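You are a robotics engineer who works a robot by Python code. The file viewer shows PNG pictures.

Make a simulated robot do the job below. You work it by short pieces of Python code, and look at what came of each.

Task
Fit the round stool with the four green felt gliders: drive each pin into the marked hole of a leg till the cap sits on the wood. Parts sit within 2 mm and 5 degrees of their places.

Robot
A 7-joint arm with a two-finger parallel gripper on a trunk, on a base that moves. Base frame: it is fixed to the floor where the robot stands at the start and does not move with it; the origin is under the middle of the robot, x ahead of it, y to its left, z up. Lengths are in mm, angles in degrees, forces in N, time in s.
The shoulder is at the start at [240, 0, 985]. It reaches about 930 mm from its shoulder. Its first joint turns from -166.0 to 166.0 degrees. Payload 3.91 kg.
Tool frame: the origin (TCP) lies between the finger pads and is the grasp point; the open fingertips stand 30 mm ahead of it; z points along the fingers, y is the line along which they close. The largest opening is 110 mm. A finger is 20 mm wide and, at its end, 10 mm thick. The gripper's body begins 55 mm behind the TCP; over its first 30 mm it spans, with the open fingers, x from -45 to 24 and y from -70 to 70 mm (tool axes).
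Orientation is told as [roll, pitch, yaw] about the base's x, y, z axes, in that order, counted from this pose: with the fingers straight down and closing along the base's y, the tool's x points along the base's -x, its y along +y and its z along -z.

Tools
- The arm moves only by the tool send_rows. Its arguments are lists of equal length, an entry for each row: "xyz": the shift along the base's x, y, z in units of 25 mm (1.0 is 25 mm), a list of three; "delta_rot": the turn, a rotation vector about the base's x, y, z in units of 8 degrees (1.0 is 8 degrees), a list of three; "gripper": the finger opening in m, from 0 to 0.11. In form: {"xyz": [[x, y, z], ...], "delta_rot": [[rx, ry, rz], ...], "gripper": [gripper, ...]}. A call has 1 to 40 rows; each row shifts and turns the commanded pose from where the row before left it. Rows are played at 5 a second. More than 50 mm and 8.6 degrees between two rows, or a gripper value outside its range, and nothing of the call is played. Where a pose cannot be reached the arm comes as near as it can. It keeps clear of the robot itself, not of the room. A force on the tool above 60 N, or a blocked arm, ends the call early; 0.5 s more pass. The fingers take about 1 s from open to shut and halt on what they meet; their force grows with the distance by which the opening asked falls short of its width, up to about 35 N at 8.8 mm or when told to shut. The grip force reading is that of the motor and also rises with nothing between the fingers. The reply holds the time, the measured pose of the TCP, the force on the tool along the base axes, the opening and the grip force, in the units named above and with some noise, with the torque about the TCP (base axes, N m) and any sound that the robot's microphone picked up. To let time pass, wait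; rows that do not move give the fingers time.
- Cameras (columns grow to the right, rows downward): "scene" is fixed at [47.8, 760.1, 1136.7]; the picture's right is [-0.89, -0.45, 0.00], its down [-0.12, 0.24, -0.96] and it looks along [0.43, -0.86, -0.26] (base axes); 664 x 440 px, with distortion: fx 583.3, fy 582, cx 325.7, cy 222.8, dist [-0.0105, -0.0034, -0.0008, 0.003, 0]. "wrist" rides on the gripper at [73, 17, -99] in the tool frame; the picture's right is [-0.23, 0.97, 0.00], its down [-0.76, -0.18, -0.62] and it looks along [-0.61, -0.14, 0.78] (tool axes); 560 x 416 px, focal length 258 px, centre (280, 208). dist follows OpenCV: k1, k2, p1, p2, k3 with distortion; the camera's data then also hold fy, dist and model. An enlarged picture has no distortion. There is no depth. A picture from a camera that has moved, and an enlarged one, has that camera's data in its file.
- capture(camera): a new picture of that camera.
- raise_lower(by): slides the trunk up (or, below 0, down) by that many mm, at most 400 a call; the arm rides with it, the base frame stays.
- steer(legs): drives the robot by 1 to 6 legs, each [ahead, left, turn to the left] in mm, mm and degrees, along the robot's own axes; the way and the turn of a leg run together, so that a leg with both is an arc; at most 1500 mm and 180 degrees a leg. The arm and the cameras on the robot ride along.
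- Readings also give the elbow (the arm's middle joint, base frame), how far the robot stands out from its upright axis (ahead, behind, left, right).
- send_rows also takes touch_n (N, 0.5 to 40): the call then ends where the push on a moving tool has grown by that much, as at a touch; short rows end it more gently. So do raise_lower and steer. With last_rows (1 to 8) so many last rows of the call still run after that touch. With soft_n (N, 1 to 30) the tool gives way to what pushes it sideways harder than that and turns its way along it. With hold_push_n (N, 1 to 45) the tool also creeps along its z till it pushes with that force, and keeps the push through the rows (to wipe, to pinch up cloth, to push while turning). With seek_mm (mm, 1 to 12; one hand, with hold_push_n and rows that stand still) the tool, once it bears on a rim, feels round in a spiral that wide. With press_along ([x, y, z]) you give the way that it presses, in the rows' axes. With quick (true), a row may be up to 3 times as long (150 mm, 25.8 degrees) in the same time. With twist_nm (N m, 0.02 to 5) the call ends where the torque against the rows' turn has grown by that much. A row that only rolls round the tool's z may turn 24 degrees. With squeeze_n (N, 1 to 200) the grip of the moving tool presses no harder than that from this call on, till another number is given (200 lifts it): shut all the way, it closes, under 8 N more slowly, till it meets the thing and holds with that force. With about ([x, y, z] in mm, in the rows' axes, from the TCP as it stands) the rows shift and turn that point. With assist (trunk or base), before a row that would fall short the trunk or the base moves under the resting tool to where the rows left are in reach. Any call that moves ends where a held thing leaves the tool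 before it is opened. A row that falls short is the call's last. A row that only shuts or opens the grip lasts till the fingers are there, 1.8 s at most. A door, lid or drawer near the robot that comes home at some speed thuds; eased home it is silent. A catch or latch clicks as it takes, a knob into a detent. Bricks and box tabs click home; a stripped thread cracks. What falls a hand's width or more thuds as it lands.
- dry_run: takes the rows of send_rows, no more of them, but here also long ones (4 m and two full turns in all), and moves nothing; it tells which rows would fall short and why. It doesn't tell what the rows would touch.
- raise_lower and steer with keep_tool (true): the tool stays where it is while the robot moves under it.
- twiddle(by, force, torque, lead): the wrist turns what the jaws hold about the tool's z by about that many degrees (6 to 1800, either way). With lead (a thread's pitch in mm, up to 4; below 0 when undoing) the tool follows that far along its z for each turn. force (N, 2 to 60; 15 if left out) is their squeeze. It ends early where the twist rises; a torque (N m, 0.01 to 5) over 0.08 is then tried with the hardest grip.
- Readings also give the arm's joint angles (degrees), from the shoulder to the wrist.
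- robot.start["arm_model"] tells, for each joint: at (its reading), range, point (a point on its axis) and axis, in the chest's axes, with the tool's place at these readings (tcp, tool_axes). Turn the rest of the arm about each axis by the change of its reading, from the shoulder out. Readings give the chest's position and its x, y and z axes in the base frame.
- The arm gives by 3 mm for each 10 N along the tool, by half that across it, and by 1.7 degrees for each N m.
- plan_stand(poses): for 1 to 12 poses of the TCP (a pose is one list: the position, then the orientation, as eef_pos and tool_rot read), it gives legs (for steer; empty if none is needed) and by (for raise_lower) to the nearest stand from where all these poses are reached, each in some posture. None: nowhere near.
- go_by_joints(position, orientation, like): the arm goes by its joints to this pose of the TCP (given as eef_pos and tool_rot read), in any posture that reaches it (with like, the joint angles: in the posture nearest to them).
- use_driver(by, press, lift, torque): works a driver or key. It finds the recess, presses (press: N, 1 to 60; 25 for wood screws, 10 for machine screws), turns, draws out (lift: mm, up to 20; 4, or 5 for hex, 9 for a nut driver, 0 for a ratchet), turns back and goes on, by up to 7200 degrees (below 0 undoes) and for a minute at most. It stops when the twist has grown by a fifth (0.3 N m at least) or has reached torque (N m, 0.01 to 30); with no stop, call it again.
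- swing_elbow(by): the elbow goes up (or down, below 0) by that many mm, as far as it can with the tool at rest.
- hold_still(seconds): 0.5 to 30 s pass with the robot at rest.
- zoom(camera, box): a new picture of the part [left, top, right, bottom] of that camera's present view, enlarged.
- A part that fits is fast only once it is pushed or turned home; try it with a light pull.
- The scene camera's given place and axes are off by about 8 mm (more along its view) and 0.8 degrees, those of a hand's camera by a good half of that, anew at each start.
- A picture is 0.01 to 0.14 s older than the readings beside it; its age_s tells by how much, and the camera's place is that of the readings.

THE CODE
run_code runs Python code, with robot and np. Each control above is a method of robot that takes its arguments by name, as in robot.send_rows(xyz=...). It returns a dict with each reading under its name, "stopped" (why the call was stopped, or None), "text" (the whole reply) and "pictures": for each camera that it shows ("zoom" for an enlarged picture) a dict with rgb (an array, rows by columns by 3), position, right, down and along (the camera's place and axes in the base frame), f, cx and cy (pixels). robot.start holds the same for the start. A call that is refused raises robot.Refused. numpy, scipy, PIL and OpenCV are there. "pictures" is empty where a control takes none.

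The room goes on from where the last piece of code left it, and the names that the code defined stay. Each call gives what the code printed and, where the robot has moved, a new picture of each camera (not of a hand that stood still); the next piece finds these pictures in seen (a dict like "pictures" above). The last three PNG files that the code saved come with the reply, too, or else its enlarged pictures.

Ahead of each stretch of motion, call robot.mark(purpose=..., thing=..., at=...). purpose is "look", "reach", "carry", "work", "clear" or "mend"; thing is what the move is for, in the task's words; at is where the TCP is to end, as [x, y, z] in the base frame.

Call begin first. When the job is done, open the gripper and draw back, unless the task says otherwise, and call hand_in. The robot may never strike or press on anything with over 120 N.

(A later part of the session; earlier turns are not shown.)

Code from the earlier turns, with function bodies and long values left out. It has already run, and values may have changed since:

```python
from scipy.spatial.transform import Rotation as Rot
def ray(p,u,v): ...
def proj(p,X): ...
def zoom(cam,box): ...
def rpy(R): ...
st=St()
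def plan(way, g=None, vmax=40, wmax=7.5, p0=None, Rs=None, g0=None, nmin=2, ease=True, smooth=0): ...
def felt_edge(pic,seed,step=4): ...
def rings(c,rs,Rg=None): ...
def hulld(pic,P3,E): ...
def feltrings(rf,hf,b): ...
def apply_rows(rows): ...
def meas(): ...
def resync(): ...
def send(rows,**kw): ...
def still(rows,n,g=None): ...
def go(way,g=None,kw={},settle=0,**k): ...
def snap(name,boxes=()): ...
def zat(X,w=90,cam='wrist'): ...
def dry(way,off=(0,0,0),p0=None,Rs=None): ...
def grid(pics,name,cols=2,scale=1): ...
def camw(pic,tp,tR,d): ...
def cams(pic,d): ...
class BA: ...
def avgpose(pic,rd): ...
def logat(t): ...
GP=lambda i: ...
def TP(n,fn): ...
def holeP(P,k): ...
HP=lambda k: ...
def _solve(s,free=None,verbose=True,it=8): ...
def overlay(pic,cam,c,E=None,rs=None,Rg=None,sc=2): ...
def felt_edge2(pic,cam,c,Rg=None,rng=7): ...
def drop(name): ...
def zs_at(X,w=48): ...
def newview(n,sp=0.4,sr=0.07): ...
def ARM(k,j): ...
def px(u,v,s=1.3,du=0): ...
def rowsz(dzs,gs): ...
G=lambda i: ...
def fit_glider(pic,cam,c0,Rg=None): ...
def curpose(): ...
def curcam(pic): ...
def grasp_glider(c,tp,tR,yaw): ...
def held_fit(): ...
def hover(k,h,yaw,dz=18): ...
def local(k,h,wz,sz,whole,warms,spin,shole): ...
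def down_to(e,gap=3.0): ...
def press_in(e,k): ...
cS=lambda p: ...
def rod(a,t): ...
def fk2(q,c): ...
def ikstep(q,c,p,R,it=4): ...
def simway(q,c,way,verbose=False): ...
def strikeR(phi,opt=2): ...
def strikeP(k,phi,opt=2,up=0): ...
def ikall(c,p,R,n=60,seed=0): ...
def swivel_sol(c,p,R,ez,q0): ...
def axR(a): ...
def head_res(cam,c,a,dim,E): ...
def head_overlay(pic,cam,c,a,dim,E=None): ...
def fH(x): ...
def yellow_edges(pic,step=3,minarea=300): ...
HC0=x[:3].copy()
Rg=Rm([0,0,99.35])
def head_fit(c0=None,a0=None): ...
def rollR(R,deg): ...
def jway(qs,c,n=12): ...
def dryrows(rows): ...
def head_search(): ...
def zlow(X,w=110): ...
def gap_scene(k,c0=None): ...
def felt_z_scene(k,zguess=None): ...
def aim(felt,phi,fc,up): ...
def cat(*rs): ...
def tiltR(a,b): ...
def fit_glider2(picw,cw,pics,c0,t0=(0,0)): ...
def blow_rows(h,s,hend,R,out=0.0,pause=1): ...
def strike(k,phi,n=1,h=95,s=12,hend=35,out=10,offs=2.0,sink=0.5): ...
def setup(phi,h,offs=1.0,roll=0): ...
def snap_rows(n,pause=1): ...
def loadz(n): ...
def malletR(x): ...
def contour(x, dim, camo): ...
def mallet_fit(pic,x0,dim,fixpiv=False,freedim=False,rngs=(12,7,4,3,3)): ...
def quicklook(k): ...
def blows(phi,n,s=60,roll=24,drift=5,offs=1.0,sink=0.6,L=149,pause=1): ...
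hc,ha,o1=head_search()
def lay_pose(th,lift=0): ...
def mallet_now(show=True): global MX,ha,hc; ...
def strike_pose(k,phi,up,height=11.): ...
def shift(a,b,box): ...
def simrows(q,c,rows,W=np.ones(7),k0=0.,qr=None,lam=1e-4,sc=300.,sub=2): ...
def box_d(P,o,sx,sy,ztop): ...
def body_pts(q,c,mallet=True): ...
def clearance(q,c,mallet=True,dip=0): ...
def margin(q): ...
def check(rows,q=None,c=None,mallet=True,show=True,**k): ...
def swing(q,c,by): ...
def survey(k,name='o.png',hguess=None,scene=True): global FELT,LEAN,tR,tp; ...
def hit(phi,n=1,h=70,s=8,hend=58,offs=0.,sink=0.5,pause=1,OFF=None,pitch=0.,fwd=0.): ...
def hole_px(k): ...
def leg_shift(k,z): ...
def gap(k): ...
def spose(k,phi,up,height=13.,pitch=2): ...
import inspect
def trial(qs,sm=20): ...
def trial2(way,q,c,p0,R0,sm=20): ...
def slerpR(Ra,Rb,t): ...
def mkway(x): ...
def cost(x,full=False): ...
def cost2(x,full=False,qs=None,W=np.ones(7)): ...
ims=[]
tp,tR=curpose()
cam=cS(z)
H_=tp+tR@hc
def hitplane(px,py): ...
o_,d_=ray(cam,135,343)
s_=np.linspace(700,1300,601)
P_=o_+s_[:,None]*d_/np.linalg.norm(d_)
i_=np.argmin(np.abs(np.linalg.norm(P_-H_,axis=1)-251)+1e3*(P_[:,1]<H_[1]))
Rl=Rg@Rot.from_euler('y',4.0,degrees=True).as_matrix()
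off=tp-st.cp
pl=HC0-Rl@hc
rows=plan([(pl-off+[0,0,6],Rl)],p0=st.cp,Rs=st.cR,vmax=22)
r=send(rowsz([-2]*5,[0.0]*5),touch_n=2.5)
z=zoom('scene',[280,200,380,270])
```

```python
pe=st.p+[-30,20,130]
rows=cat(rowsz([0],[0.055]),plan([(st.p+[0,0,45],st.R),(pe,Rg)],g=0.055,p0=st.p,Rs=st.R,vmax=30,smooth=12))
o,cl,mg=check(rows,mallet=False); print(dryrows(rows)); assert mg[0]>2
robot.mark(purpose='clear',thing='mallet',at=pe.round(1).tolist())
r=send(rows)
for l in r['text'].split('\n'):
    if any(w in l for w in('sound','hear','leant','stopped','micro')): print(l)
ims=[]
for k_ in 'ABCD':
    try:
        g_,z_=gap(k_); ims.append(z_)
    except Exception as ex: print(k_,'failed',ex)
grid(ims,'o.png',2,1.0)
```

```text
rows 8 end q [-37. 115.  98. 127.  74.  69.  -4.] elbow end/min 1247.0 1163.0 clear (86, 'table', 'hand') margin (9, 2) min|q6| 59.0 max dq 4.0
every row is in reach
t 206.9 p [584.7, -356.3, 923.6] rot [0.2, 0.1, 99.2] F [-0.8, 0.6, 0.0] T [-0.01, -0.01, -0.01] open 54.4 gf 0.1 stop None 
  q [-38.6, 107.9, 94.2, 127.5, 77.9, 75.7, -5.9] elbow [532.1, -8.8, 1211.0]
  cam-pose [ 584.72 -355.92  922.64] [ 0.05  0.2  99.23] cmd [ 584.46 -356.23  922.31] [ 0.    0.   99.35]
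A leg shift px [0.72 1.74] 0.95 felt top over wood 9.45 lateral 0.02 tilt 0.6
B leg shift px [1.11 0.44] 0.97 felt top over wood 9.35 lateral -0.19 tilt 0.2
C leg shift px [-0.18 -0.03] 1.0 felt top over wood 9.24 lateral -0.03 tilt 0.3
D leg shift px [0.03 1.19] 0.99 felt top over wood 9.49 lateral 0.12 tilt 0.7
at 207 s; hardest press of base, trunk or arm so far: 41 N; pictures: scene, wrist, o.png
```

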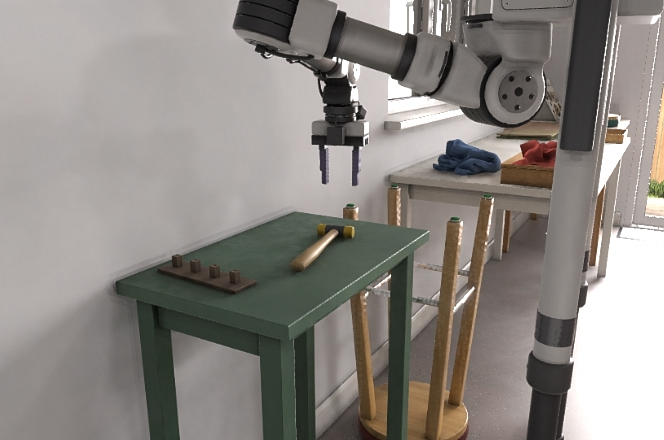

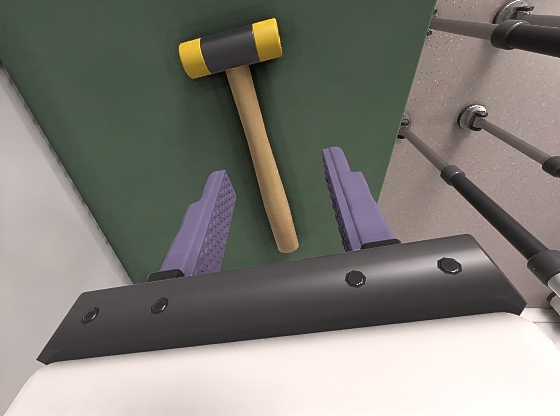

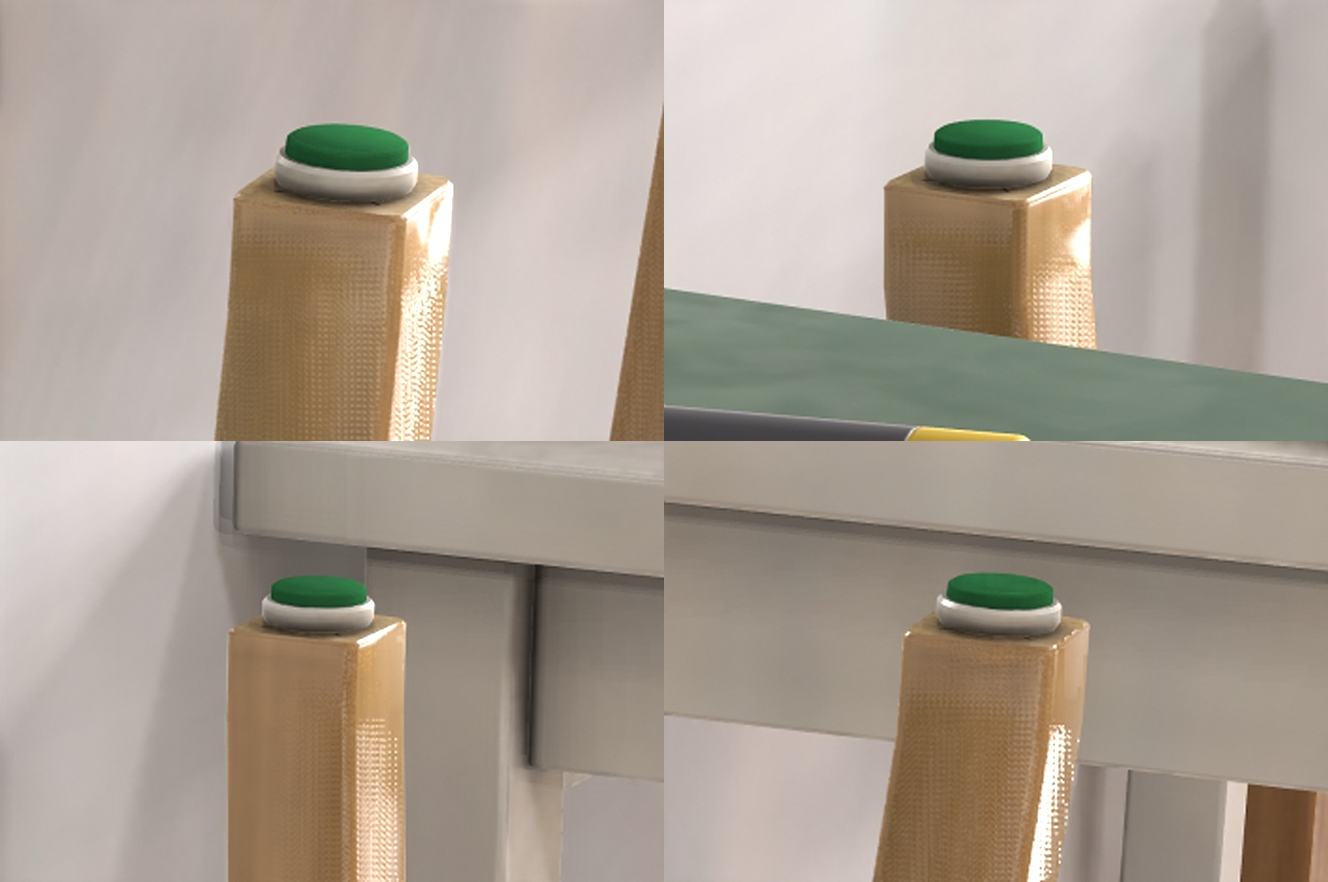

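```python
a_=robot.start['pictures']['scene']['rgb']; b_=robot.capture(camera='scene')['pictures']['scene']['rgb']
grid([a_[120:,90:640],b_[120:,90:640],((a_.astype(float)+b_)/2).astype(np.uint8)[120:,90:640]],'o.png',3,1.2)
```

```text
at 207 s; hardest press of base, trunk or arm so far: 41 N; pictures: o.png
```

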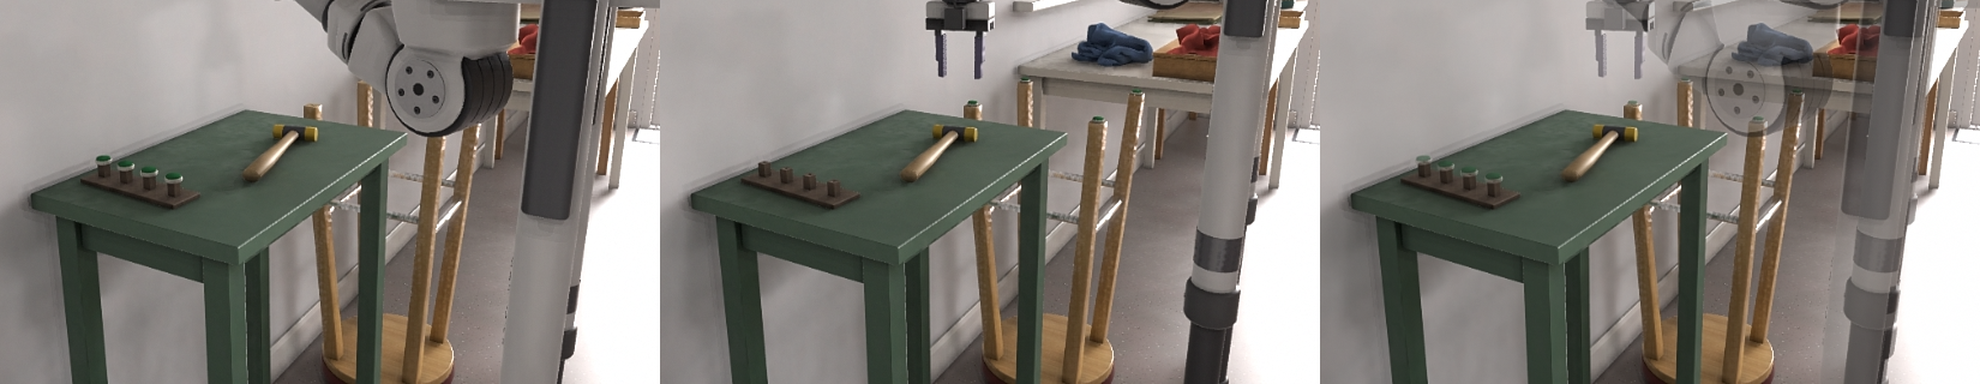

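Request:
hand_in()

```text
Handed in.
```

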